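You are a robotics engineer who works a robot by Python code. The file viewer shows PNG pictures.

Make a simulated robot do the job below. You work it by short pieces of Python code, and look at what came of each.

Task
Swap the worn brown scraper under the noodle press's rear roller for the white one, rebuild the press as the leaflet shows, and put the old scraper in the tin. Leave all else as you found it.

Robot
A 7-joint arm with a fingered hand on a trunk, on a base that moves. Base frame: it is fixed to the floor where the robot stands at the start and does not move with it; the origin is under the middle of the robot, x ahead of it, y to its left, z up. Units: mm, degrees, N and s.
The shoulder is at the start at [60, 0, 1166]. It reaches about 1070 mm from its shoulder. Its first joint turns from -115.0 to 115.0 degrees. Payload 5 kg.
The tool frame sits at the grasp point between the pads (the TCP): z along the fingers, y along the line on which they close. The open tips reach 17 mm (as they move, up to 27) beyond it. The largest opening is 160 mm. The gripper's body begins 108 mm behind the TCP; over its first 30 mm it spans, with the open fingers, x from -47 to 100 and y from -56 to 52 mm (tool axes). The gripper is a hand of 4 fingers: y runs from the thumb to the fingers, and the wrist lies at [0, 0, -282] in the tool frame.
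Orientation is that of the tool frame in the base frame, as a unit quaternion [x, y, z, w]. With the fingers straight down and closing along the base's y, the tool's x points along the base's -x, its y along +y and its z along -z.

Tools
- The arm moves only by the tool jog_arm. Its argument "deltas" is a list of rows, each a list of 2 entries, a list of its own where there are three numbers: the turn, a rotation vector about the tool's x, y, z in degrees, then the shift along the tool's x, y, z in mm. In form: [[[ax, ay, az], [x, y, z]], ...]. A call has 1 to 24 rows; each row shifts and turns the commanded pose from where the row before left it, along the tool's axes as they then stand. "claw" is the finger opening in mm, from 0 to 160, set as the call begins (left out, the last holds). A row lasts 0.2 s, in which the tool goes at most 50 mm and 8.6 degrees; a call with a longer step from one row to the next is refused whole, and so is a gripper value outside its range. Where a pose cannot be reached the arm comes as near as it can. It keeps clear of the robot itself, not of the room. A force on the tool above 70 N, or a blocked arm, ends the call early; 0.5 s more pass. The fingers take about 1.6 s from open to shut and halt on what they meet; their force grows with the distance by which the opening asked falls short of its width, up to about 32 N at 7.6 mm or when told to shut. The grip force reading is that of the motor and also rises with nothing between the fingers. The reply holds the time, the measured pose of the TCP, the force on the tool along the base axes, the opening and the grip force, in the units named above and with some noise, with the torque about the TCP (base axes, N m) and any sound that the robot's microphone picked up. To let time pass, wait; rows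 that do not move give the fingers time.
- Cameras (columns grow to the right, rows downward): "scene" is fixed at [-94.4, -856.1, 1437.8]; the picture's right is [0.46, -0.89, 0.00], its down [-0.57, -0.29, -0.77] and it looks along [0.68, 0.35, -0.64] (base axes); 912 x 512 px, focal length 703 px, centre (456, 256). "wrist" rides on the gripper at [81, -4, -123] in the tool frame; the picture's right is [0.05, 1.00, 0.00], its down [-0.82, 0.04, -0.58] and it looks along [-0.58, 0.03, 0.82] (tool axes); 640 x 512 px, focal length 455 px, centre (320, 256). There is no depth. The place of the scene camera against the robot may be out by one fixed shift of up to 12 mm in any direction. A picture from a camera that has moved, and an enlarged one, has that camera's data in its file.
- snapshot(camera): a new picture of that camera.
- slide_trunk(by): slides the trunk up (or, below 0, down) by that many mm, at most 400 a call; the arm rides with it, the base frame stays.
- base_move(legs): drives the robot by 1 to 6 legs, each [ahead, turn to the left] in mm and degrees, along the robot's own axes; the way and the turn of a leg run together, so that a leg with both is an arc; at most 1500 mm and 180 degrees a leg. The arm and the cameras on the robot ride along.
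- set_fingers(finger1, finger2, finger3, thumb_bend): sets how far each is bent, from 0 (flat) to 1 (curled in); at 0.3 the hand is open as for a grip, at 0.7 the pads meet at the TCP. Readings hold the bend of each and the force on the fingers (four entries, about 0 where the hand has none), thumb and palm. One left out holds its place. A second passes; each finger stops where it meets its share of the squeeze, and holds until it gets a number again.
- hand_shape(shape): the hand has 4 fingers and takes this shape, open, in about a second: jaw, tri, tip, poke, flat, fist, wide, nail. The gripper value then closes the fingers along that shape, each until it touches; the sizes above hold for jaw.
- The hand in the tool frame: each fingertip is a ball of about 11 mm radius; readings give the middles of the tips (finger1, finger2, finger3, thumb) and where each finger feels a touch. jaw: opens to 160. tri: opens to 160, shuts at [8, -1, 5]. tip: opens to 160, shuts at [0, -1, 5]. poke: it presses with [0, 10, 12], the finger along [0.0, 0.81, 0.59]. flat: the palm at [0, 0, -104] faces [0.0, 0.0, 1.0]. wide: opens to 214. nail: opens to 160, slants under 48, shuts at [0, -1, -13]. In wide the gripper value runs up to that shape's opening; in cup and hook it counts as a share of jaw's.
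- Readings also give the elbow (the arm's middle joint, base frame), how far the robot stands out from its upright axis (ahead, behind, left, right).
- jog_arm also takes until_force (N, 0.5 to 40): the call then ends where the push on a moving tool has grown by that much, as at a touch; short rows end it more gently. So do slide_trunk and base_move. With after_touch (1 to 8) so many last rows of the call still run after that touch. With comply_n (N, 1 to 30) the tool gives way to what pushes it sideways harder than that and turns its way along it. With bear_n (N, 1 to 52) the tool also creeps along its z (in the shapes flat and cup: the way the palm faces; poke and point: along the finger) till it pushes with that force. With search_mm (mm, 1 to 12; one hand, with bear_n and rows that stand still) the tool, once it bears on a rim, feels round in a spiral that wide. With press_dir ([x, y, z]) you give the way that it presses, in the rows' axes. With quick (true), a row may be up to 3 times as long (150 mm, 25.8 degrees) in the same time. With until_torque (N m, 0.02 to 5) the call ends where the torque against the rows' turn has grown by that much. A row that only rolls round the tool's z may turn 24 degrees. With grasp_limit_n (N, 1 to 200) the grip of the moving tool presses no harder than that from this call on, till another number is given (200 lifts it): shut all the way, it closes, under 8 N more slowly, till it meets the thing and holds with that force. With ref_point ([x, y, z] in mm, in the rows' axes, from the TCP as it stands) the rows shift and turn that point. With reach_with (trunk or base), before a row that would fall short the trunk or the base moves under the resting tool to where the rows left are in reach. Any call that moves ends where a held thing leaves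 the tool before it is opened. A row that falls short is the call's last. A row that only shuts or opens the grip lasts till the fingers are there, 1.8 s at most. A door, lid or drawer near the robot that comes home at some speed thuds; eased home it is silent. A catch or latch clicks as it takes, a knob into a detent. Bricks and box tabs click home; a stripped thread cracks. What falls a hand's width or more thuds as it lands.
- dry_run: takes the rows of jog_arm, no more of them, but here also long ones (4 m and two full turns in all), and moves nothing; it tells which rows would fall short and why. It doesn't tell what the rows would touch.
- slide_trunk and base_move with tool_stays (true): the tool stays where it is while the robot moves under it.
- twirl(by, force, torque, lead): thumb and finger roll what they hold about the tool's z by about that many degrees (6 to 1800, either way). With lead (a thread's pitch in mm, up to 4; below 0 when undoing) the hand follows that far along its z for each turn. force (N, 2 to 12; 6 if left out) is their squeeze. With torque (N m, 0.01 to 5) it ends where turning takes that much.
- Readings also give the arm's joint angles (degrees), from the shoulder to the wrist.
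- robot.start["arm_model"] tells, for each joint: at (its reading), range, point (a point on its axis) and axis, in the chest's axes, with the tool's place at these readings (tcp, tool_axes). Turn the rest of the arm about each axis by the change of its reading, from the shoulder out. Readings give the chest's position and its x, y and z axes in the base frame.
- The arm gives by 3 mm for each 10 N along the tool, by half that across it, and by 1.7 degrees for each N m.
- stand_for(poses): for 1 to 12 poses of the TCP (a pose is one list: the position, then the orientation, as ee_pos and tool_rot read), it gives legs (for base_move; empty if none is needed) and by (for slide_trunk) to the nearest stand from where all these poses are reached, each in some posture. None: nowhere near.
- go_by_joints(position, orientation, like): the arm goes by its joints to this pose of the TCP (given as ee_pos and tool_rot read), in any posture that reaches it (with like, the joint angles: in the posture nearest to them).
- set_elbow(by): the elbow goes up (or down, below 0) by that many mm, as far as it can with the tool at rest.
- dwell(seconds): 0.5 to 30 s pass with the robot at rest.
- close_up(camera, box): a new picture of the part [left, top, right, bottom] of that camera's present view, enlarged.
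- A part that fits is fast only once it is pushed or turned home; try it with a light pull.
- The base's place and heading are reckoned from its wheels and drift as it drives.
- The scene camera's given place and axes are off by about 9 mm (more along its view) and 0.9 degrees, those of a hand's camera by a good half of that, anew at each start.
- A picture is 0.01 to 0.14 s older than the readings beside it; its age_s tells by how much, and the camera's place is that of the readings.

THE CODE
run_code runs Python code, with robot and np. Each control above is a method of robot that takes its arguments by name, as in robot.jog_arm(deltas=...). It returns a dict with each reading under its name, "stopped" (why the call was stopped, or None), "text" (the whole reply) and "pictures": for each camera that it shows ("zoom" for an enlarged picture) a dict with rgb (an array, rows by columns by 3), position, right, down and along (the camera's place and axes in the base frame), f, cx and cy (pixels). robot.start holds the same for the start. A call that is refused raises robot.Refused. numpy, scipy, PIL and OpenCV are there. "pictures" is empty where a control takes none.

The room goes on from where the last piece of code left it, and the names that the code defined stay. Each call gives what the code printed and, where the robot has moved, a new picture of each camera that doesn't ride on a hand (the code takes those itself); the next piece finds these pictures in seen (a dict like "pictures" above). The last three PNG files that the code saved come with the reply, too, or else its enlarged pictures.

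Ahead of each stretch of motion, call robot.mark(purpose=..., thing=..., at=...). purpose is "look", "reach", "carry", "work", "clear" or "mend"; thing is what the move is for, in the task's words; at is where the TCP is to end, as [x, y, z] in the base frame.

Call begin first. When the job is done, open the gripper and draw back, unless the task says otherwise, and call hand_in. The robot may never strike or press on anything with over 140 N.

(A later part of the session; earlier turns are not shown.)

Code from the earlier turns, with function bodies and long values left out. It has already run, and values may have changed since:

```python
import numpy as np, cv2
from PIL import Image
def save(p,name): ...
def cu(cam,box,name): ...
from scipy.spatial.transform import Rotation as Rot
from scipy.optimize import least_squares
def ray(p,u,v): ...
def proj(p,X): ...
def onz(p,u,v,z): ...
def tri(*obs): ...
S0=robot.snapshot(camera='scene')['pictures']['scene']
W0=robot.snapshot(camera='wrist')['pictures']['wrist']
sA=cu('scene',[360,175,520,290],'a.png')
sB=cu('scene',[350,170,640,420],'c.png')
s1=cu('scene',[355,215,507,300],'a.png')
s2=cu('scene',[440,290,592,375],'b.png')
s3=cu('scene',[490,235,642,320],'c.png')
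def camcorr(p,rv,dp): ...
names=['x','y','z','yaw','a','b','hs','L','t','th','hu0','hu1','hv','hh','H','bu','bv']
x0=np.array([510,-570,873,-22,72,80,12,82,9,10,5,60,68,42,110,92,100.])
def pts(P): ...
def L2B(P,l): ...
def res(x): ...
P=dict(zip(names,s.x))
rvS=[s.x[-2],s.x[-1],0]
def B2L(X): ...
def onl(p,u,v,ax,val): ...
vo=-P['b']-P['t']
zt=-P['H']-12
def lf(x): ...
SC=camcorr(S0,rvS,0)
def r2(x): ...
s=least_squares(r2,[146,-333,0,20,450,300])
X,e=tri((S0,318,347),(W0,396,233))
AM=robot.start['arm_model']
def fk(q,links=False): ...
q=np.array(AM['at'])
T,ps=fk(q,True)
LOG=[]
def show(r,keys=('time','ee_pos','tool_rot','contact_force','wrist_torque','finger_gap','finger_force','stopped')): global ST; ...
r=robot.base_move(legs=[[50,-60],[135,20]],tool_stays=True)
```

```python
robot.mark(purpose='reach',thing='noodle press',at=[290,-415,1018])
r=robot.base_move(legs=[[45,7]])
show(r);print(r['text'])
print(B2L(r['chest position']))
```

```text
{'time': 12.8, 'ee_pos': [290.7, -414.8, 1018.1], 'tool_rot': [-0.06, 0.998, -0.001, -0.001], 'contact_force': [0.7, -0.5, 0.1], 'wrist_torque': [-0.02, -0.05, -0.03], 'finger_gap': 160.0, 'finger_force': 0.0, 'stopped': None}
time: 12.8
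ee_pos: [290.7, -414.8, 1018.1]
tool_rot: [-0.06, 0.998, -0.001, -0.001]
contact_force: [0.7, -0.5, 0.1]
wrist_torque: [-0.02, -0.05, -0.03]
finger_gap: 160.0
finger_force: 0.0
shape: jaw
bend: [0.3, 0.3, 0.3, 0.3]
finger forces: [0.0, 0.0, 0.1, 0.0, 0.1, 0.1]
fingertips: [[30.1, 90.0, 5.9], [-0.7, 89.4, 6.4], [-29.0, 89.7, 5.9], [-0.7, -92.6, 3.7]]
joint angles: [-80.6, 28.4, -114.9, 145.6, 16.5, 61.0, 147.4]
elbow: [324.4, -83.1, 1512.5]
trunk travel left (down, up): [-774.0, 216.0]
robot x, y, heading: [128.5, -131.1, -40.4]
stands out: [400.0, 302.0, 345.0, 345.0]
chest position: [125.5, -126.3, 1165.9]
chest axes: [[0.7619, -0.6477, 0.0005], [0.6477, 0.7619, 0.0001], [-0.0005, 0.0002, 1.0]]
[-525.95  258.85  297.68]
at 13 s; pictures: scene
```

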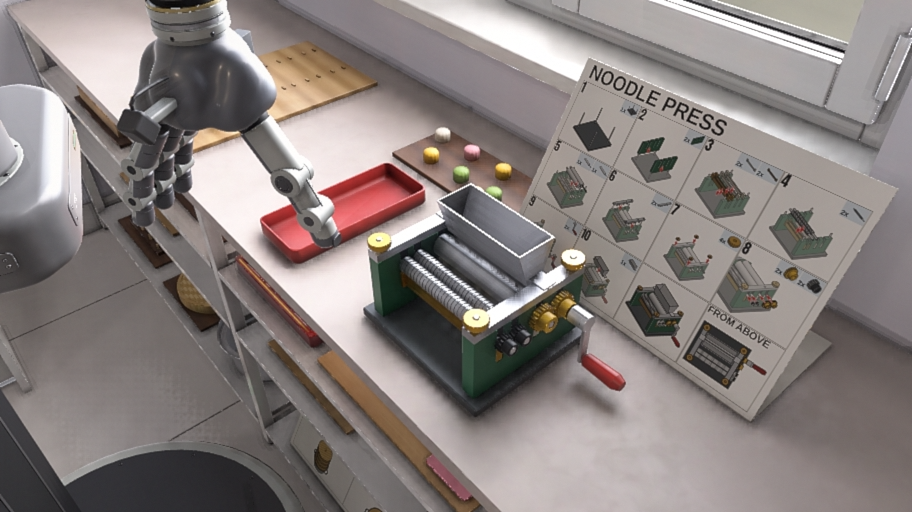

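```python
from scipy.spatial.transform import Slerp
from scipy.interpolate import PchipInterpolator
R0=Rot.from_matrix(np.diag([-1,1,-1.]))
def RL(): return Rot.from_euler('z',P['yaw'],degrees=True)
def ori(psi,lean=0,roll=0):
    # tool orientation in base frame; lean: hand body towards press rear; roll: about u
    return RL()*Rot.from_euler('x',roll,degrees=True)*Rot.from_euler('y',lean,degrees=True)*Rot.from_euler('z',psi,degrees=True)*R0
def LB(l): return L2B(P,l)
def cur(): return np.array(ST['ee_pos'],float),Rot.from_quat(ST['tool_rot'])
def curL():
    p,R=cur();M=(RL().inv()*R).as_matrix();y=M[:,1];z=M[:,2]
    return B2L(p).round(1),dict(psi=round(np.degrees(np.arctan2(-y[0],y[1]))%360,1),lean=round(np.degrees(np.arctan2(-z[0],-z[2])),1),roll=round(np.degrees(np.arcsin(z[1])),1))
def mkrows(wps,step=40,astep=7.5,start=None,blend=0,ease=True):
    p0,r0=start if start else cur()
    ps=[p0]+[np.array(w[0],float) for w in wps];rs=[r0]+[w[1] for w in wps]
    steps=[w[2] if len(w)>2 else step for w in wps]
    t=[0]
    for i in range(len(wps)):
        t.append(t[-1]+max(np.linalg.norm(ps[i+1]-ps[i])/steps[i],np.degrees((rs[i].inv()*rs[i+1]).magnitude())/astep,1e-3))
    t=np.array(t);sl=Slerp(t,Rot.concatenate(rs));ps=np.array(ps)
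    n=int(np.ceil(t[-1]-1e-6))
    if ease and n>=4:
        w=np.ones(n+1);w[0]=w[-1]=0.5
    else: w=np.ones(max(n,1))
    ts=np.cumsum(w)/w.sum()*t[-1];ts[-1]=t[-1]
    def pos(s): return np.array([np.interp(s,t,ps[:,k]) for k in range(3)])
    rows=[];pp,pr=p0,r0
    for s in ts:
        s=min(s,t[-1]);b=min(blend,s,t[-1]-s)
        p=np.mean([pos(s+d) for d in np.linspace(-b,b,7)],0);r=sl([s])[0]
        rows.append([np.degrees((pr.inv()*r).as_rotvec()).round(3).tolist(),pr.inv().apply(p-pp).round(3).tolist()]);pp,pr=p,r
    return rows
Z=[[0,0,0],[0,0,0]]
PICS=[]
def keep(r=None,tag=''):
    w=robot.snapshot(camera='wrist')['pictures']['wrist']
    d=dict(w=w,pos=np.array(ST['ee_pos']),rot=Rot.from_quat(ST['tool_rot']),tips=ST.get('fingertips'),tag=tag)
    PICS.append(d);return len(PICS)-1
def go(wps,claw=None,hold=0,kw={},**k):
    rows=mkrows(wps,**k)+[Z]*hold
    while rows:
        a=dict(deltas=rows[:24],**kw)
        if claw is not None:a['claw']=claw
        r=robot.jog_arm(**a);rows=rows[24:]
        global ST;ST=r;LOG.append({k:v for k,v in r.items() if k!='pictures'})
        if r['stopped'] or 'short' in r['text']: print('!!',r['stopped'],r['text'][-400:]);break
    rep(r);return r
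def rep(r):
    global ST;ST=r
    F=RL().inv().apply(r['contact_force']);Tq=RL().inv().apply(r['wrist_torque'])
    extra=[l for l in r['text'].split('\n') if l.split(':')[0] not in ('time','ee_pos','tool_rot','contact_force','wrist_torque','finger_gap','finger_force','shape','bend','finger forces','fingertips','joint angles','elbow','trunk travel left (down, up)','robot x, y, heading','stands out','chest position','chest axes')]
    print('t',r['time'],*curL(),'F',F.round(1),'T',Tq.round(2),'gap',r['finger_gap'],'gf',r['finger_force'],'ff',r['finger forces'],'q',r['joint angles'],r['stopped'] or '',extra)
def dry(wps):
    print(robot.dry_run(deltas=mkrows(wps,step=4000,astep=60,ease=False))['text'])
rep(ST)
i=keep(tag='start2');save(PICS[i]['w'],'a.png')
dry([(LB([30,0,30]),ori(90)),(LB([53,-36,-25]),ori(90,35)),(LB([47,0,-60]),ori(90,25)),(LB([0,0,100]),ori(180)),(LB([80,-92,10]),ori(180)),(LB([-80,92,10]),ori(180)),(LB([0,400,50]),ori(90)),(LB([-30,810,-100]),ori(90))])
```

```text
t 12.8 [-263.7   54.5  149.9] {'psi': np.float64(29.2), 'lean': np.float64(0.1), 'roll': np.float64(-0.2)} F [ 0.8 -0.2  0.1] T [ 0.   -0.05 -0.03] gap 160.0 gf 0.0 ff [0.0, 0.0, 0.1, 0.0, 0.1, 0.1] q [-80.6, 28.4, -114.9, 145.6, 16.5, 61.0, 147.4]  []
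every row is in reach
fingertips at the last pose, as now bent (base frame): [[699.0, 202.0, 762.0], [710.0, 230.0, 762.0], [722.0, 258.0, 762.0], [879.0, 161.0, 764.0]]
at 13 s; pictures: scene, a.png
```

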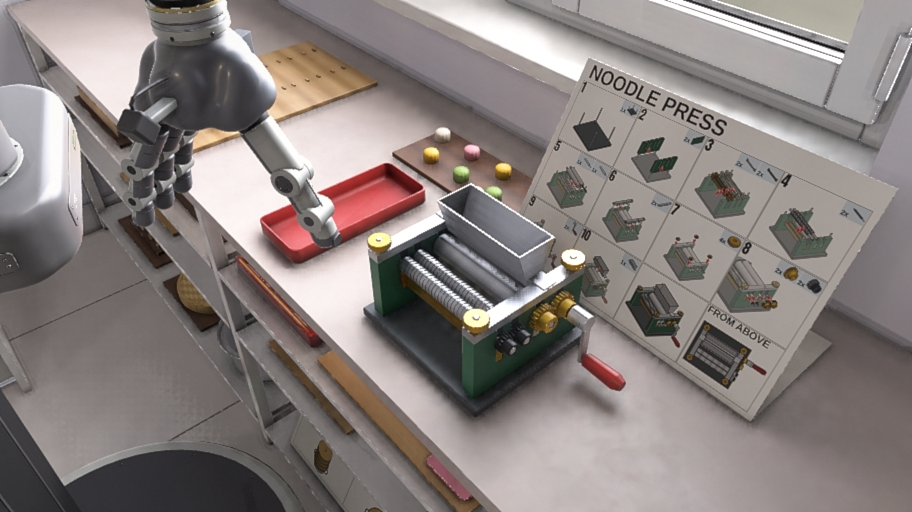

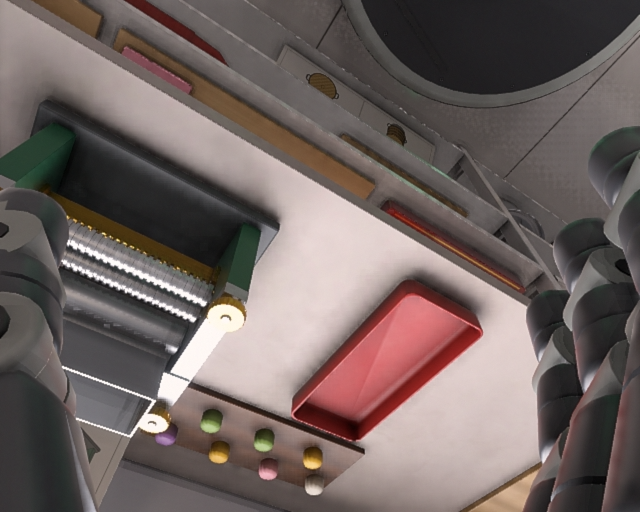

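```python
def tipsB(r=None):
    r=r or ST;return Rot.from_quat(r['tool_rot']).apply(np.array(r['fingertips']))+r['ee_pos']
def zoomS(X,w=152,name=None):
    u,v=proj(S0,X);h=w*512/912
    u=np.clip(u,w/2,912-w/2);v=np.clip(v,h/2,512-h/2)
    p=robot.close_up(camera='scene',box=[float(u-w/2),float(v-h/2),float(u+w/2),float(v+h/2)])['pictures']['zoom']
    if name: save(p,name)
    return p
SH=[]
SH.append(dict(p=zoomS(tipsB().mean(0),300),tips=tipsB()))
robot.mark(purpose='reach',thing='hopper',at=LB([30,0,30]).tolist())
go([(LB([-90,-50,130]),ori(65))],hold=1)
i=keep(tag='v1');save(PICS[i]['w'],'a.png')
SH.append(dict(p=zoomS(tipsB().mean(0),300,'b.png'),tips=tipsB()))
```

```text
t 14.8 [-88.8 -52.3 126.9] {'psi': np.float64(65.0), 'lean': np.float64(-0.2), 'roll': np.float64(0.2)} F [0.2 0.3 0.6] T [-0.01 -0.03 -0.01] gap 160.0 gf 0.1 ff [0.0, 0.0, 0.0, 0.1, 0.1, 0.0] q [-29.3, 32.1, -60.0, 114.2, 17.8, 63.2, 120.9]  ["joints allow a turn about the tool's z of: [130.0, -330.0]"]
at 15 s; pictures: scene, a.png, b.png
```

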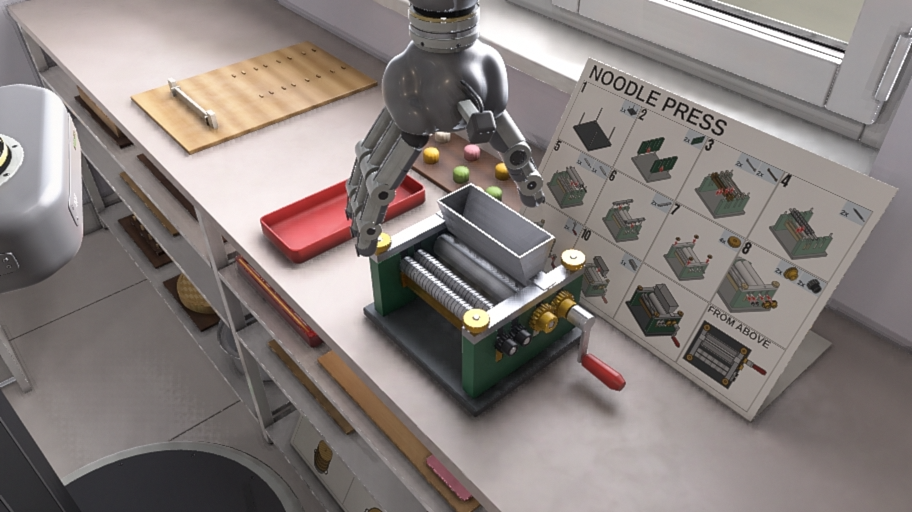

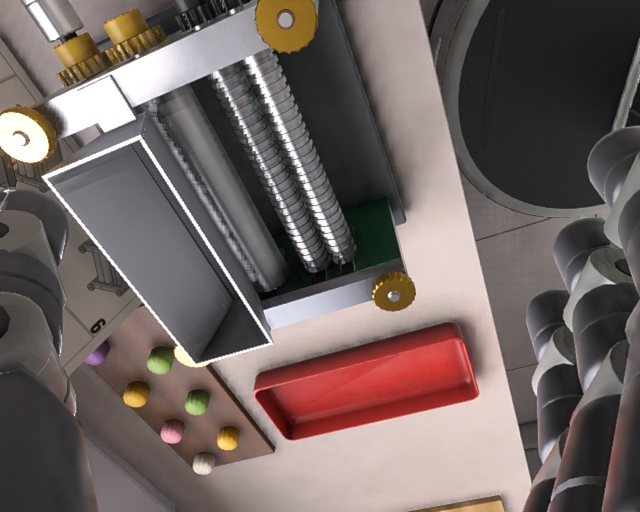

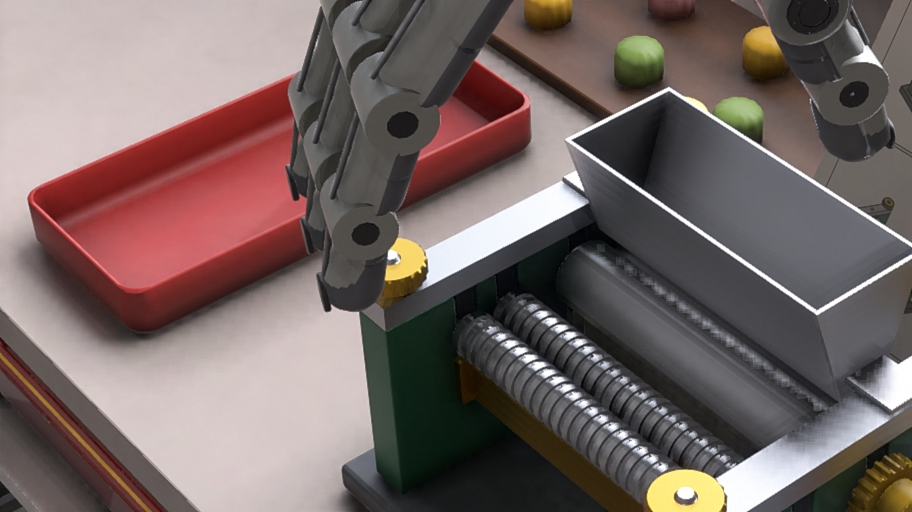

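```python
sW=cu('scene',[140,70,260,138],'a.png')
w1a=cu('wrist',[0,0,330,264],'b.png')
w1b=cu('wrist',[160,180,440,404],'c.png')
```

```text
at 15 s; pictures: a.png, b.png, c.png
```

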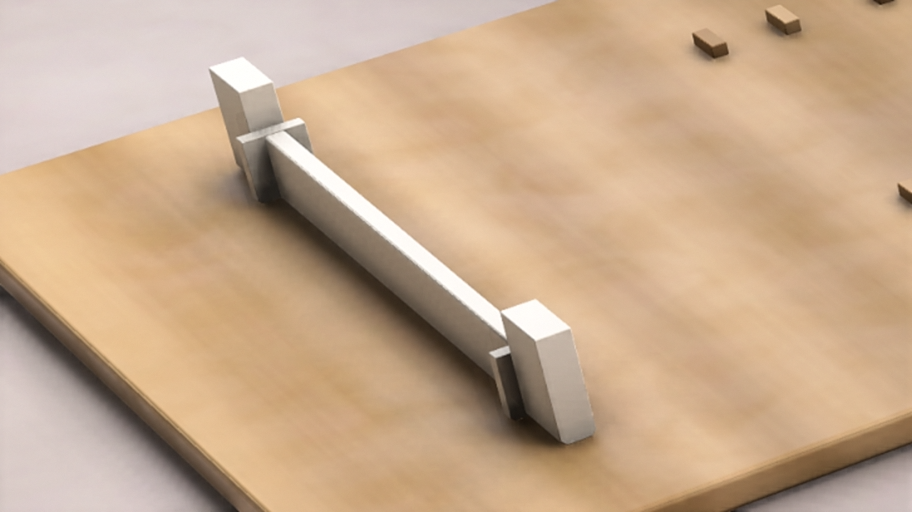

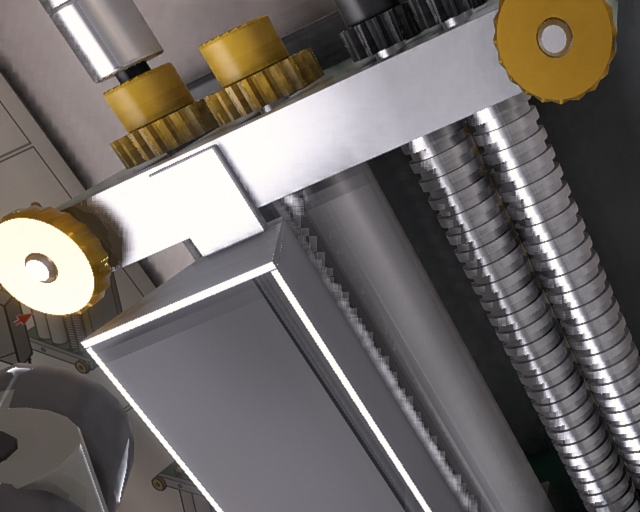

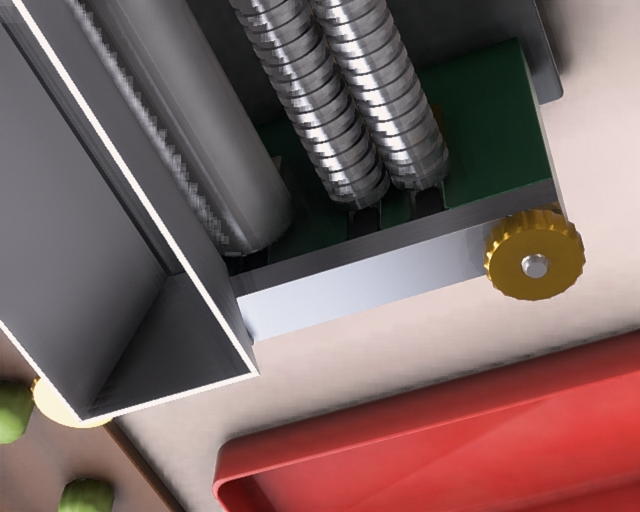

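```python
go([(LB([30,-10,100]),ori(90))],claw=105,hold=2)
i=keep(tag='v2');save(PICS[i]['w'],'a.png')
SH.append(dict(p=zoomS(tipsB().mean(0),250,'b.png'),tips=tipsB()))
w2b=cu('wrist',[230,60,530,300],'c.png')
def camR(p): return Rot.from_matrix(np.array([p['right'],p['down'],p['along']],float).T)
for d in PICS:
    print(d['rot'].inv().apply(np.array(d['w']['position'])-d['pos']),(d['rot'].inv()*camR(d['w'])).as_rotvec()*57.3)
print(ST['fingertips'],ST['bend'])
```

```text
t 16.6 [ 28.4  -8.  100.8] {'psi': np.float64(90.1), 'lean': np.float64(0.2), 'roll': np.float64(-0.1)} F [ 0.2 -0.2  0.6] T [ 0.01 -0.05  0.  ] gap 102.3 gf 0.2 ff [0.0, 0.0, 0.1, 0.0, 0.0, 0.0] q [-27.2, 40.2, -47.9, 99.9, 17.1, 65.8, 109.5]  ['mean force: [0.24, 0.11, 0.24]', "joints allow a turn about the tool's z of: [140.0, -340.0]"]
[  80.31   -5.88 -122.72] [-28.19 -26.77  84.1 ]
[  81.68   -4.39 -123.2 ] [-28.23 -26.51  83.92]
[  80.77   -5.23 -121.94] [-28.13 -26.76  84.08]
[[30.4, 62.2, 5.0], [-0.6, 61.6, 5.8], [-30.8, 62.1, 5.5], [0.6, -63.7, 3.7]] [0.44, 0.44, 0.44, 0.45]
at 17 s; pictures: scene, a.png, b.png, c.png
```

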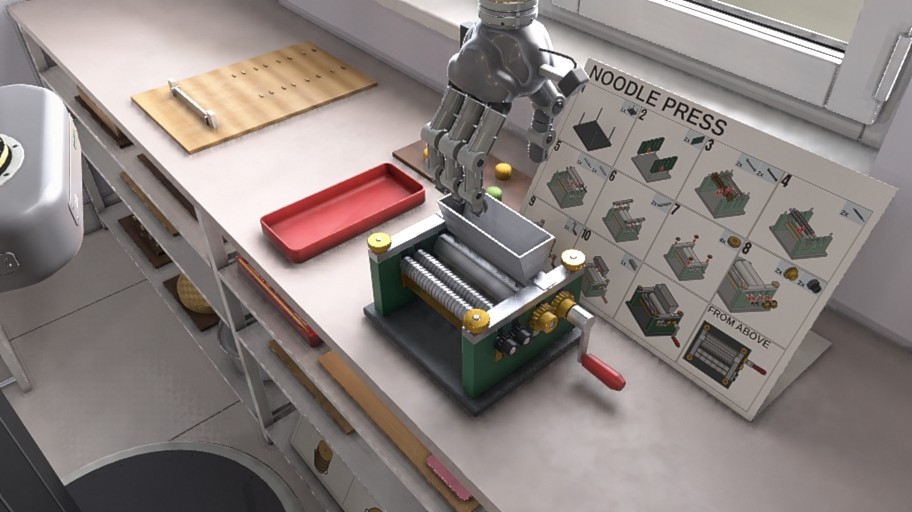

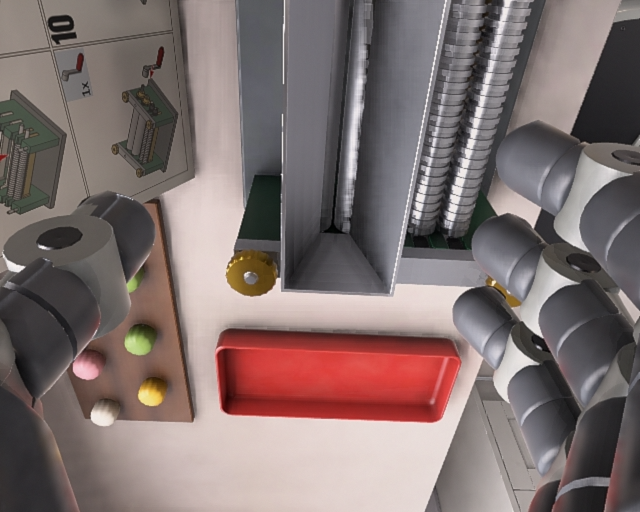

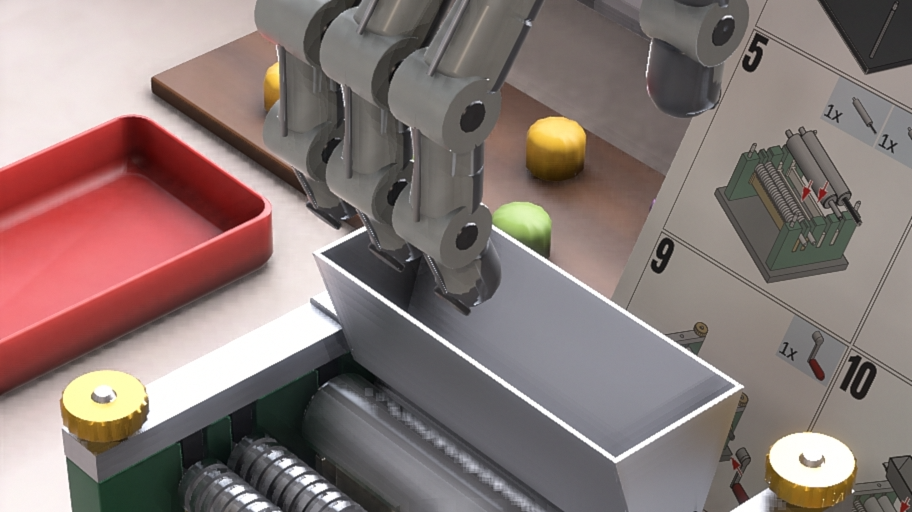

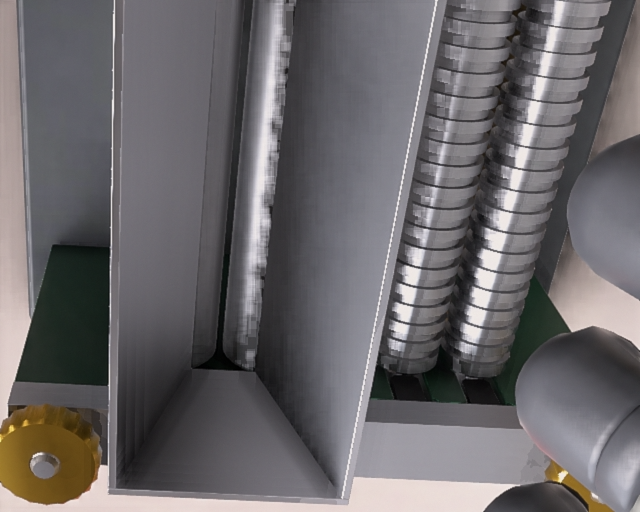

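```python
w2a=cu('wrist',[200,200,420,376],'a.png')
w2f=cu('wrist',[430,100,640,400],'b.png')
w2t=cu('wrist',[0,170,220,346],'c.png')
for q in (w2a,w2f,w2t): print(q['f'],q['cx'],q['cy'],q['rgb'].shape)
```

```text
1322.6 349.1 162.9 (512, 640, 3)
775.9 93.9 266.2 (512, 640, 3)
1322.6 930.9 250.2 (512, 640, 3)
at 17 s; pictures: a.png, b.png, c.png
```

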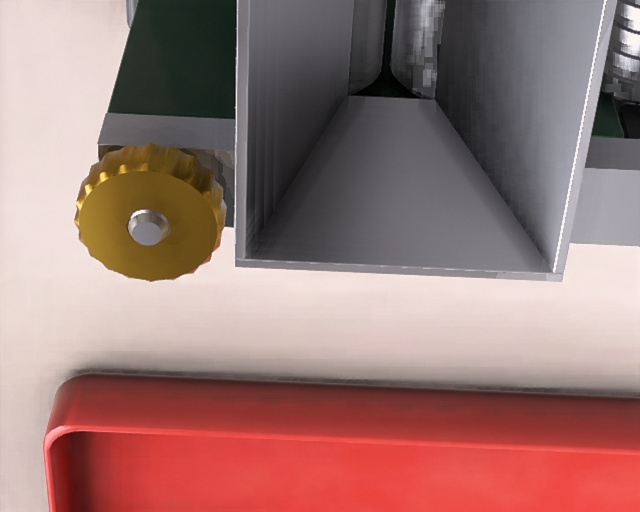

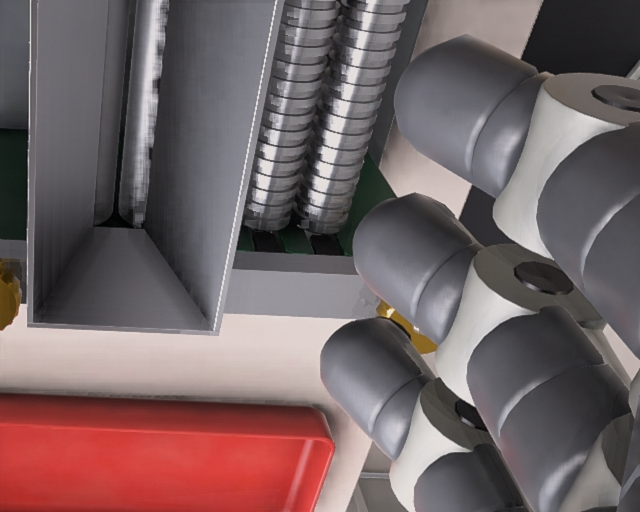

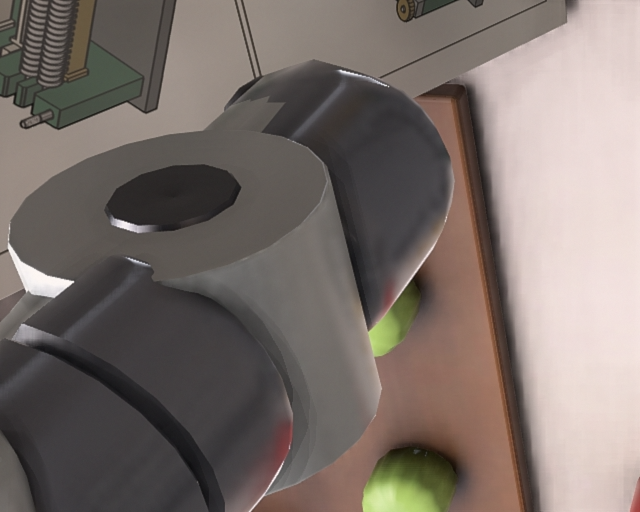

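```python
# nominal hand-eye from averaging
def nomHE():
    t=np.mean([d['rot'].inv().apply(np.array(d['w']['position'])-d['pos']) for d in PICS],0)
    R=Rot.concatenate([d['rot'].inv()*camR(d['w']) for d in PICS]).mean();return t,R
HEt,HER=nomHE()
def is_w(p): return abs(p['position'][2]-1437.8)>0.01 or abs(p['position'][0]+94.4)>0.01
CAL=dict(wr=np.zeros(3),wt=np.zeros(3),sr=np.zeros(3),st=np.zeros(3),k1=0.,ks=0.)
def CC(p,C=None):
    C=C or CAL;q=dict(p);R=camR(p);k='w' if is_w(p) else 's'
    M=(R*Rot.from_rotvec(np.radians(C[k+'r']))).as_matrix()
    q['right'],q['down'],q['along']=M.T;q['position']=np.array(p['position'])+R.apply(C[k+'t']);return q
w0,w1,w2=[PICS[i]['w'] for i in range(3)]
def MP(n,P):
    a,b,hs,L,t,th=P['a'],P['b'],P['hs'],P['L'],P['t'],P['th']
    return dict(sFL=(-a,b,hs),sFR=(-a,-b,hs),sRL=(a,b,hs),sRR=(a,-b,hs),
      hFL=(P['hu0'],P['hv']+P['hd'],P['hh']),hRL=(P['hu1'],P['hv']+P['hd'],P['hh']),hFR=(P['hu0'],-P['hv']+P['hd'],P['hh']),hRR=(P['hu1'],-P['hv']+P['hd'],P['hh']),
      bFL=(-P['bu'],P['bv'],-P['H']))[n]
OBS=[(w0,226,318,'sFL',1),(w0,155,421,'sRL',1),(w0,131,438,'hRL',1.5),(w0,280,226,'bFL',1.5),
(w1a,553,39,'sFR',1),(w1a,37,267,'sRR',1),(w1a,277,262,'hFR',1.5),(w1a,82,343,'hRR',1.5),(w1b,535,266,'sFL',1),(w1b,259,375,'hFL',1.5),(w1b,82,422,'hRL',1.5),(w1b,563,97,'bFL',3),
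(w2a,147,231,'sRL',1.5),(w2a,236,266,'hRL',1.5),(w2a,562,281,'hFL',1.5)]
FREE={'g1':[(w0,211,421),(w1,160,361)],'g2':[(w0,264,440),(w1,197,402),(w2,140,339),(S0,461,174)],'y1':[(w0,219,452),(w1,135,394),(S0,503,171)],
'pk':[(w0,268,469),(w1,172,432),(w2,87,365),(S0,472,152)],'y2':[(w0,312,458),(w1,228,438),(w2,152,391),(S0,431,155)],'wh':[(w0,314,485),(w1,203,463),(w2,105,412),(S0,442,134)]}
P0=dict(P);P0['hd']=0.
PN=names+['hd']
EXTRA=[]
def BA(verbose=True):
    fn=list(FREE);f0=np.concatenate([tri(*FREE[n])[0] for n in fn])
    def un(x):
        Q=dict(zip(PN,x));k=len(PN);C=dict(wr=x[k:k+3],wt=x[k+3:k+6],sr=x[k+6:k+9],st=x[k+9:k+12]);return Q,C,x[k+12:].reshape(-1,3)
    def rs(x):
        Q,C,F=un(x);o=[]
        for p,u,v,l in pts(Q): o+=list((proj(CC(p,C),L2B(Q,l))-[u,v])/(1.5 if p is not sB else 2))
        for p,u,v,n,sg in OBS: o+=list((proj(CC(p,C),L2B(Q,MP(n,Q)))-[u,v])/sg)
        for n,X in zip(fn,F):
            for p,u,v in FREE[n]: o+=list((proj(CC(p,C),X)-[u,v])/1.0)
        for f in EXTRA: o+=list(f(Q,C))
        o+=list(C['wr']/0.4)+list(C['wt']/4)+list(C['sr']/1)+list(C['st']/12)+[Q['hd']/1.]
        return np.array(o)
    s=least_squares(rs,np.r_[[P0[n] for n in PN],np.zeros(12),f0],loss='soft_l1',f_scale=2)
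    Q,C,F=un(s.x);sd=np.sqrt(np.diag(np.linalg.inv(s.jac.T@s.jac)))
    if verbose:
        print({k:float(round(v,2)) for k,v in Q.items()});print(C);print('sd',sd[:4],sd[len(PN):len(PN)+12]);print(np.round(s.fun[42:],1))
    return Q,C,F
Q,C,F=BA()
```

```text
{'x': 493.27, 'y': -574.9, 'z': 863.72, 'yaw': -22.87, 'a': 78.96, 'b': 91.06, 'hs': 16.55, 'L': 91.06, 't': 9.83, 'th': 12.02, 'hu0': 1.04, 'hu1': 59.22, 'hv': 74.43, 'hh': 45.71, 'H': 108.2, 'bu': 100.61, 'bv': 113.78, 'hd': 0.81}
{'wr': array([ 0.48, -0.4 , -0.1 ]), 'wt': array([ 3.14, -1.81, -1.39]), 'sr': array([-0.28,  0.36,  0.64]), 'st': array([-10.19,  17.71,  -8.08])}
sd [1.57 1.9  4.64 0.31] [0.13 0.2  0.27 1.99 3.36 3.53 0.11 0.24 0.22 4.54 4.21 6.82]
[ 0.9 -1.6 -1.9  0.8  1.5 -3.1 -0.3  0.2  0.6 -0.9  0.1  0.9 -1.5  0.8  1.3 -0.3 -0.6  3.4  0.2 -0.5 -1.2  1.6 -0.1 -0.8  0.1 -1.1 -0.2 -0.8  0.5
 -0.1 -0.1 -0.6 -0.1  0.5  0.4 -1.1 -1.3  0.7  0.6  0.3  0.4  0.  -0.2 -0.9  0.1  0.6  0.4 -0.3  0.7 -0.4 -1.5  0.3  0.8 -0.1  0.4 -0.5  0.5 -1.1
 -1.4  0.6  0.8  0.4  0.7 -0.   0.3 -1.1 -0.6  0.9  0.4  0.5  1.   0.5  1.2 -1.  -0.3  0.8 -0.5 -0.3 -0.3  0.4  0.6 -0.8  1.5 -0.7  0.8]
at 17 s; pictures: none, as the robot has not moved
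```

```python
g=cv2.cvtColor(np.asarray(w1['rgb']).astype(np.uint8),cv2.COLOR_RGB2GRAY).astype(float)
pp=[]
for y in range(4,470,15):
    x0=int(416+(y/512)*118);seg=g[y,x0-9:x0+10];d=-np.diff(seg);k=np.argmax(d)
    if 0<k<len(d)-1: pp.append((y,x0-9+k+0.5+(d[k+1]-d[k-1])/(d[k-1]+d[k]+d[k+1])))
pp=np.array(pp);c=np.polyfit(pp[:,0],pp[:,1],1);print((pp[:,1]-np.polyval(c,pp[:,0])).round(1))
P.update(Q);CAL.update(C)
def draw(p,segs=(),balls=(),name='a.png',dots=()):
    im=np.ascontiguousarray(np.asarray(p['rgb']).astype(np.uint8));q=CC(p)
    I=lambda a:tuple(np.round(np.asarray(a)*16).astype(int).tolist())
    for s in segs:
        uv=proj(q,np.array(s))
        for a,b in zip(uv[:-1],uv[1:]): cv2.line(im,I(a),I(b),(0,255,255),1,cv2.LINE_AA,4)
    for X,r in balls:
        d=X-q['position'];D=np.linalg.norm(d);d/=D;e=np.cross(d,[0.3,0.5,0.8]);e/=np.linalg.norm(e);f=np.cross(d,e)
        th=np.linspace(0,2*np.pi,40)[:,None];uv=proj(q,X+r/np.sqrt(1-(r/D)**2)*(np.cos(th)*e+np.sin(th)*f))
        for a,b in zip(uv[:-1],uv[1:]): cv2.line(im,I(a),I(b),(0,255,0),1,cv2.LINE_AA,4)
    for X in dots: cv2.circle(im,I(proj(q,X)),32,(255,0,0),-1,cv2.LINE_AA,4)
    Image.fromarray(im).save(name)
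def toolpose(w):
    R=camR(w)*HER.inv();return np.array(w['position'])-R.apply(HEt),R
pT,RT=toolpose(w2);tp=RT.apply([[30,62,5.7],[0,62,5.7],[-30,62,5.7],[0,-63.7,3.7]])+pT
draw(w2f,balls=[(x,11) for x in tp],name='a.png')
draw(w2t,balls=[(x,11) for x in tp],name='b.png')
s2t=zoomS(tp.mean(0)+[20,10,10],170)
draw(s2t,balls=[(x,11) for x in tp],name='c.png')
```

```text
[-0.4 -0.2  0.9  0.3 -0.3  0.4  0.   0.1  0.1 -0.   0.  -0.  -0.1 -0.1 -0.2 -0.2 -0.2 -0.1 -0.2 -0.1 -0.1 -0.1 -0.1 -0.1  0.  -0.   0.   0.   0.2
  0.2  0.1  0.1]
at 17 s; pictures: a.png, b.png, c.png
```

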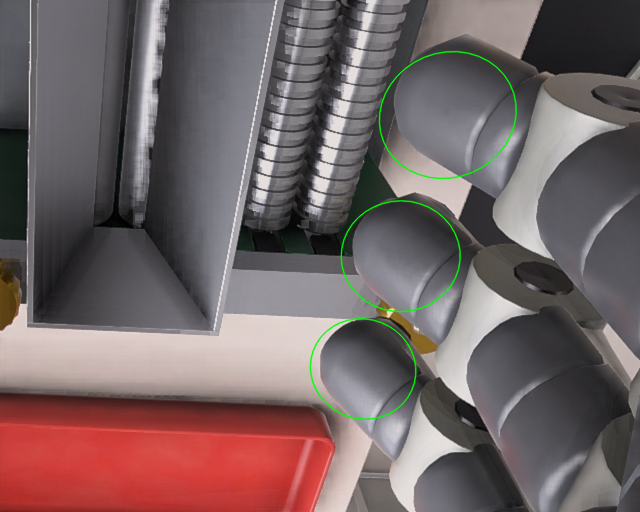

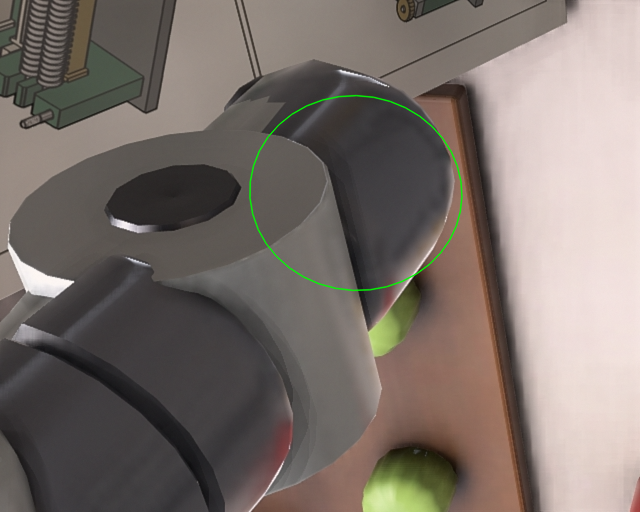

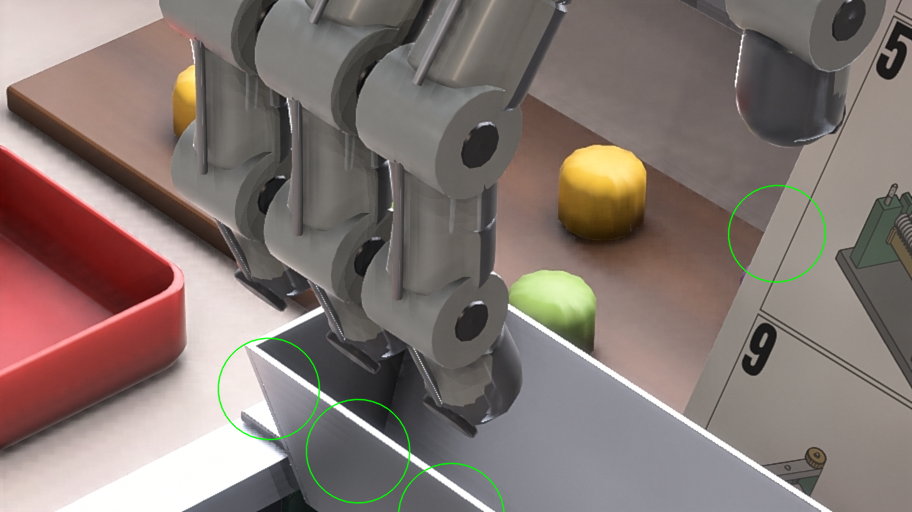

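```python
for p in (S0,s1,SH[0]['p'],SH[1]['p'],s2t,sW): print(p['position'],p['along'],p['right'],p['f'],p['cx'],p['cy'],is_w(p))
print(pT,ST['ee_pos'],HEt)
print(proj(s2t,tp))
```

```text
[ -94.4 -856.1 1437.8] [ 0.68  0.35 -0.64] [ 0.46 -0.89  0.  ] 703.4 456.0 256.0 False
[ -94.4 -856.1 1437.8] [ 0.68  0.35 -0.64] [ 0.46 -0.89  0.  ] 4220.1 606.0 247.0 False
[ -94.5 -856.1 1437.8] [ 0.68  0.35 -0.64] [ 0.46 -0.89  0.  ] 2138.2 1240.9 353.3 True
[ -94.5 -856.1 1437.8] [ 0.68  0.35 -0.64] [ 0.46 -0.89  0.  ] 2138.2 623.8 308.6 True
[ -94.5 -856.1 1437.8] [ 0.68  0.35 -0.64] [ 0.46 -0.89  0.  ] 3773.3 349.2 643.3 True
[ -94.5 -856.1 1437.8] [ 0.68  0.35 -0.64] [ 0.46 -0.89  0.  ] 5295.8 2383.5 1400.5 True
[ 537.76 -583.25  968.34] [537.4, -583.3, 969.0] [  80.92   -5.17 -122.62]
[[439.63 474.8 ]
 [345.77 409.9 ]
 [255.93 347.79]
 [763.87 192.06]]
at 17 s; pictures: none, as the robot has not moved
```

```python
def is_w(p): return np.linalg.norm(np.array(p['position'])-[-94.4,-856.1,1437.8])>30
draw(s2t,balls=[(x,11) for x in tp],name='a.png')
for k,nm in((0,'b.png'),(1,'c.png')):
    pT_,RT_=toolpose(PICS[k]['w']);t_=RT_.apply([[30,90,6.3],[0,90,6.3],[-30,90,6.3],[0,-92.6,3.7]])+pT_
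    SH[k]['t']=t_
    draw(SH[k]['p'],balls=[(x,11) for x in t_],name=nm)
```

```text
at 17 s; pictures: a.png, b.png, c.png
```

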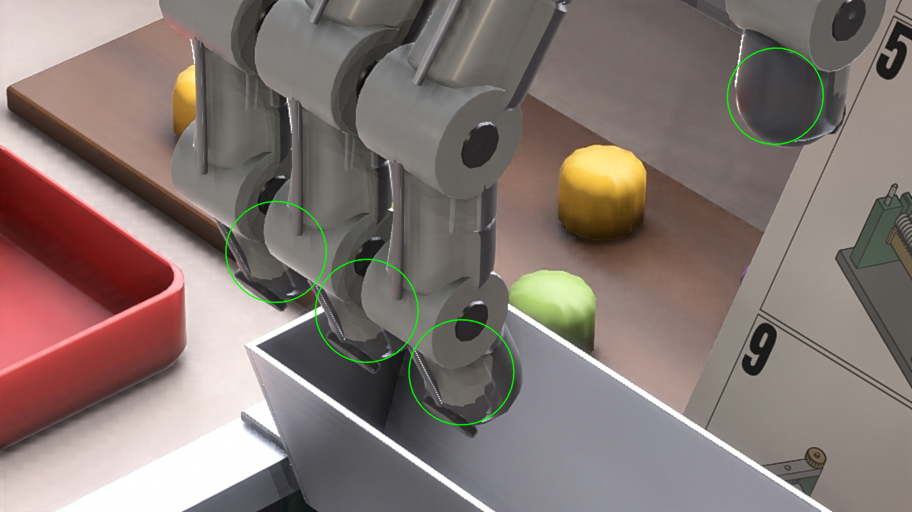

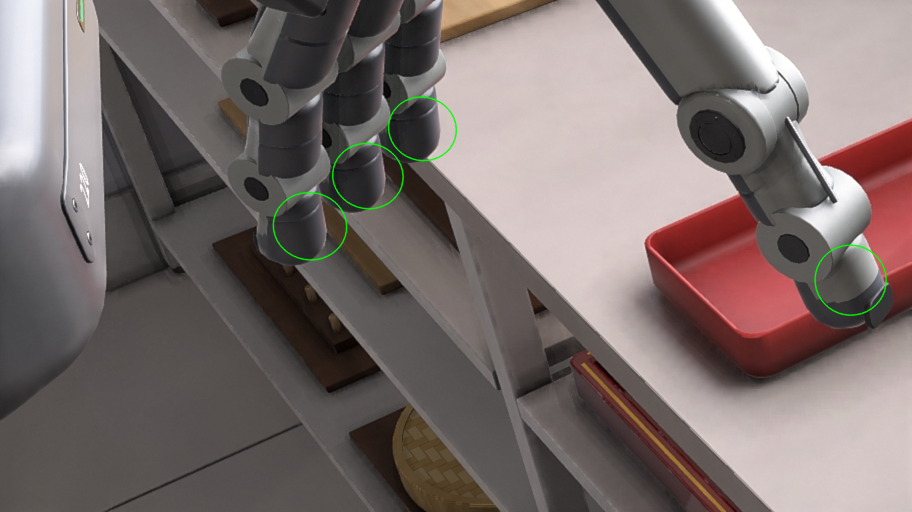

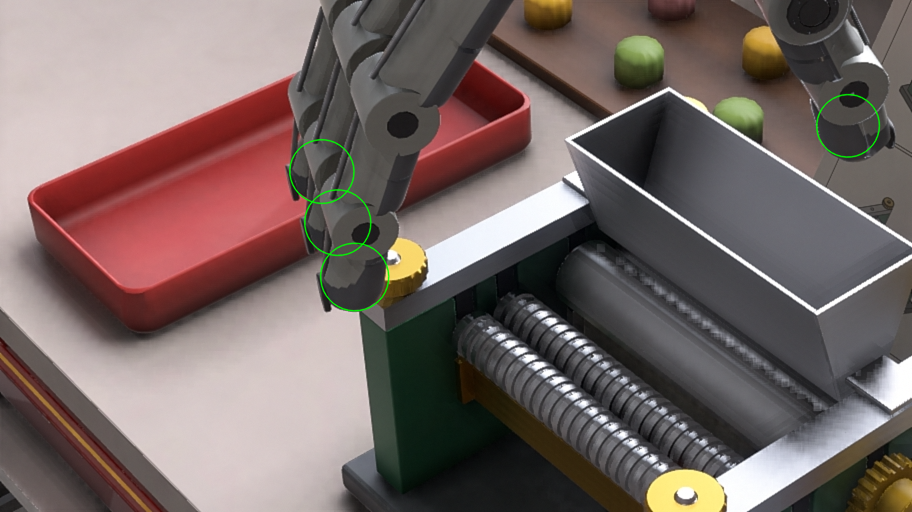

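```python
HS=[(d['pos'],d['rot'],np.array(d['w']['position']),camR(d['w'])) for d in PICS]
WL=None
def upd():
    global WL
    WL=robot.snapshot(camera='wrist')['pictures']['wrist']
    HS.append((np.array(ST['ee_pos']),Rot.from_quat(ST['tool_rot']),np.array(WL['position']),camR(WL)))
WL=w2
def cur(): return toolpose(WL)
def curL():
    p,R=cur();M=(RL().inv()*R).as_matrix();y=M[:,1];z=M[:,2]
    return B2L(p).round(1),'psi %.1f lean %.1f roll %.1f'%(np.degrees(np.arctan2(-y[0],y[1]))%360,np.degrees(np.arctan2(-z[0],-z[2])),np.degrees(np.arcsin(z[1])))
_rep=rep
def rep(r):
    global ST;ST=r;upd();_rep(r)
def keep(tag=''):
    PICS.append(dict(w=WL,pos=np.array(ST['ee_pos']),rot=Rot.from_quat(ST['tool_rot']),tips=ST.get('fingertips'),tag=tag));return WL
print(curL())
go([(LB([29.1,0,75]),ori(90)),(LB([29.1,0,38]),ori(90),20)],claw=85,hold=2,blend=0.5)
w3=keep('hop');save(w3,'a.png');zoomS(LB([30,0,35]),200,'b.png')
```

```text
(array([ 44.2,   9.6, 104.6]), 'psi 90.6 lean 0.2 roll -0.1')
t 17.8 [29.9 -1.1 38.8] psi 90.1 lean 0.3 roll -0.1 F [-1.2 -0.5 -0.9] T [-0.01  0.02  0.02] gap 84.4 gf 0.2 ff [0.1, 0.0, 0.1, 0.0, 0.0, 0.0] q [-23.5, 45.0, -44.1, 103.0, 24.9, 57.5, 107.0]  ['mean force: [-0.43, -0.28, -0.42]', "joints allow a turn about the tool's z of: [120.0, -340.0]"]
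at 18 s; pictures: scene, a.png, b.png
```

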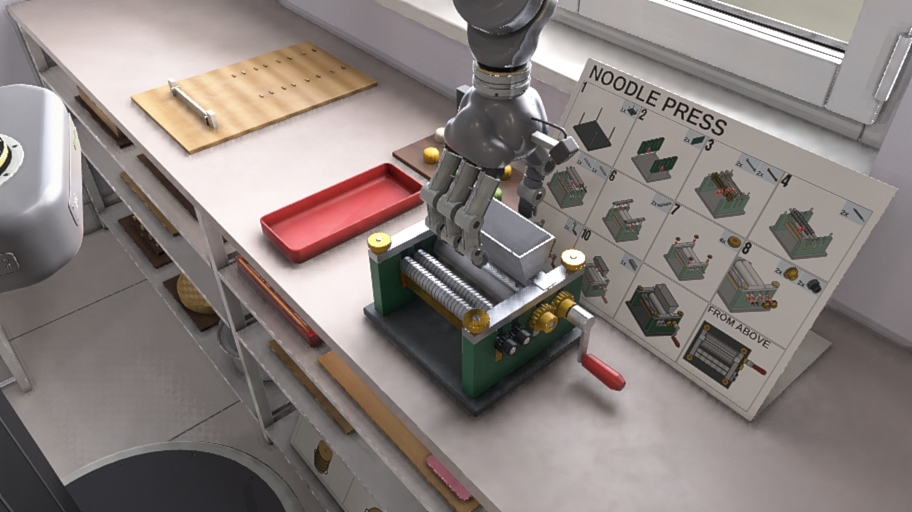

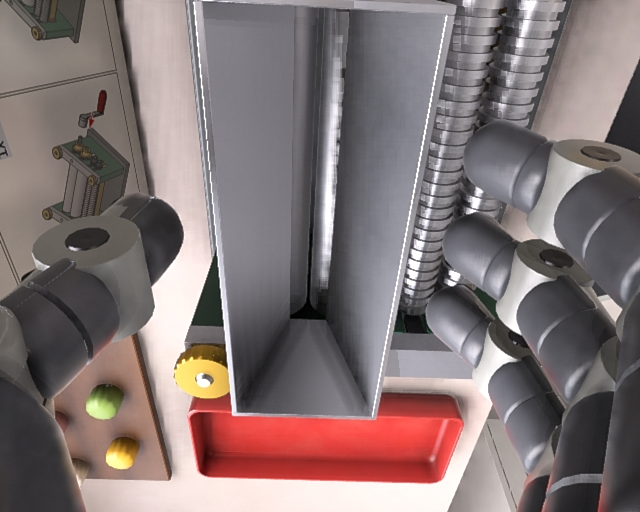

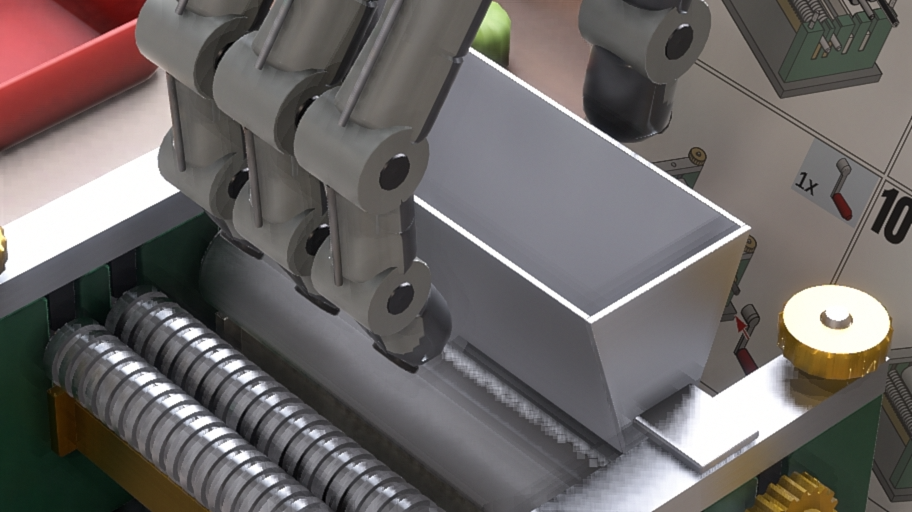

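```python
w3a=cu('wrist',[160,280,410,480],'a.png')
w3b=cu('wrist',[170,0,470,240],'b.png')
s3z=zoomS(LB([30,0,35]),200)
w3c=cu('wrist',[420,110,640,370],'c.png')
```

```text
at 18 s; pictures: a.png, b.png, c.png
```

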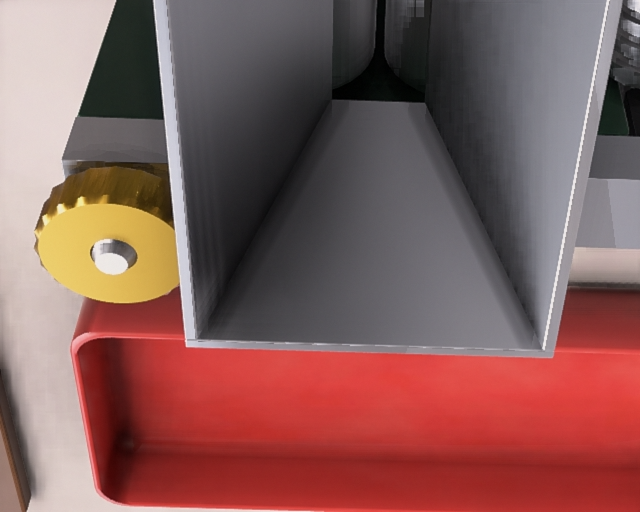

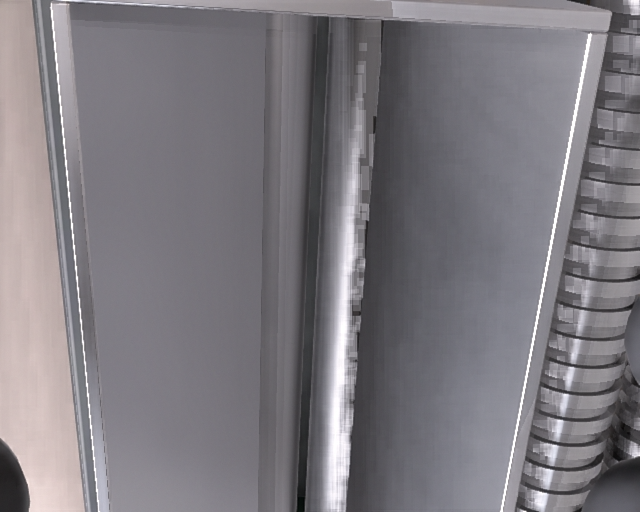

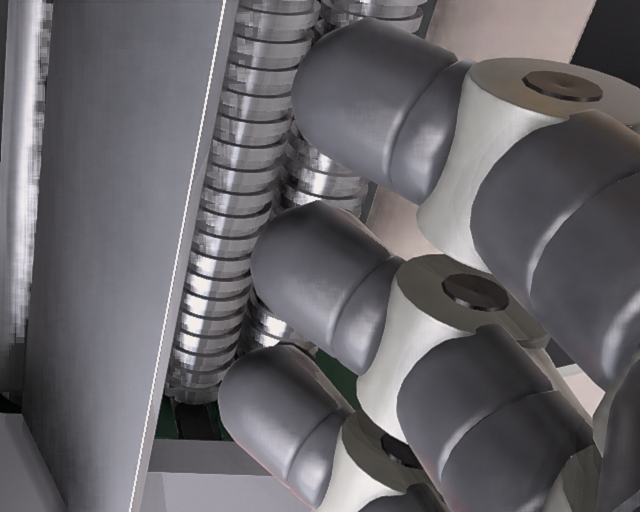

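```python
OBS+=[(w3a,111,263,'sRL',1.5),(w3a,186,346,'hRL',1.5),(w3a,553,357,'hFL',1.5),(w3b,611,11,'hFR',3)]
# axle points: free points in the tool frame, handled by linear triangulation inside the residual
AX=[]  # each: list of (pic, wristpic_for_pose, u, v, dx)
AX.append([(w3c,w3,563,86,0),(w3c,w3,475,292,-30),(s3z,w3,400,298,0),(s3z,w3,319,238,-30)])
AX.append([(w3,w3,87,238,0),(s3z,w3,679,41,0)])
AX.append([(w2f,w2,543,277,-30),(s2t,w2,471,320,0)])
AX.append([(w2t,w2,174,196,0),(s2t,w2,847,19,0)])
AX.append([(SH[0]['p'],w0,255,187,0),(SH[1]['p'],w1,366,234,0)])
AX.append([(SH[0]['p'],w0,254,91,0),(SH[1]['p'],w1,402,124,0)])
AX.append([(SH[0]['p'],w0,793,248,0),(SH[1]['p'],w1,853,94,0)])
AX.append([(SH[0]['p'],w0,714,136,0),(SH[1]['p'],w1,812,10,0)])
def axpt(ax,C):
    A=np.zeros((3,3));b=np.zeros(3);RR=[]
    for p,w,u,v,dx in ax:
        o,d=ray(CC(p,C),u,v);pT,RT=toolpose(w);o=RT.inv().apply(o-pT)-[dx,0,0];d=RT.inv().apply(d)
        M=np.eye(3)-np.outer(d,d);A+=M;b+=M@o;RR.append((o,M))
    X=np.linalg.solve(A,b);return X,np.concatenate([M@(X-o) for o,M in RR])
EXTRA[:]=[lambda Q,C:np.concatenate([axpt(a,C)[1] for a in AX])/0.4]
P0=dict(P)
Q,C,F=BA()
for a in AX: print(axpt(a,C)[0])
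```

```text
{'x': 493.76, 'y': -572.66, 'z': 867.27, 'yaw': -23.14, 'a': 77.84, 'b': 90.15, 'hs': 16.33, 'L': 89.59, 't': 9.72, 'th': 11.86, 'hu0': 1.36, 'hu1': 58.71, 'hv': 73.67, 'hh': 44.7, 'H': 106.83, 'bu': 99.39, 'bv': 112.17, 'hd': 0.76}
{'wr': array([ 0.34, -0.64, -0.01]), 'wt': array([4.68, 0.48, 0.94]), 'sr': array([-0.27,  0.28,  0.96]), 'st': array([-10.24,  14.23,   2.42])}
sd [1.36 0.85 3.94 0.26] [0.1  0.18 0.23 1.76 2.48 3.22 0.1  0.23 0.16 4.05 3.4  3.74]
[ 1.  -0.5 -1.5  0.7  1.7 -3.3 -0.3  0.5  0.3 -0.3 -0.1  0.6 -2.4  1.2  0.9 -0.3 -0.5  6.  -0.4  0.1 -1.4  1.7  0.2 -0.7  0.1 -0.9 -1.5 -1.4 -0.5
 -0.2  1.  -0.6  1.1 -0.4  0.1  0.7  1.7  0.4 -0.1 -0.5 -0.1  0.5  0.5 -1.  -1.   0.6  0.7  0.1  0.8 -0.3 -0.2 -1.   0.5  0.5  0.8 -0.8  0.7 -0.4
 -1.1  0.2  0.9 -0.2  0.8 -0.9  0.7 -1.  -1.1  0.6  0.8  0.2  1.2 -0.3  0.3 -1.  -0.3  0.8  0.4  0.3  1.5  0.1 -0.5 -0.1 -0.1  0.1  0.3 -0.1 -0.3
 -0.3 -0.5  0.7  0.2  0.8  0.3 -0.2  0.1 -0.3  0.2 -0.1  0.2 -0.   0.2 -0.2  0.  -0.2  1.1 -0.7  0.3 -1.1  0.7 -0.3 -0.1  0.  -0.2  0.1 -0.   0.2
 -0.3  0.1 -0.5  0.3 -0.1  0.5 -0.6  0.1 -0.8  0.6 -0.1  0.8 -0.5  0.1 -0.7  0.5 -0.1  0.7  0.8 -1.6 -0.   1.2  0.1  0.2 -0.3  0.3  1.  -0.9  1.2
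  0.2  0.8]
[ 41.46  66.74 -19.92]
[ 14.56 -58.24 -24.23]
[ 42.17  72.68 -22.2 ]
[ 14.58 -65.52 -24.01]
[ 42.41  85.67 -24.38]
[ 42.66  71.43 -62.71]
[ 13.87 -85.61 -22.36]
[ 16.87 -67.93 -60.5 ]
at 18 s; pictures: none, as the robot has not moved
```

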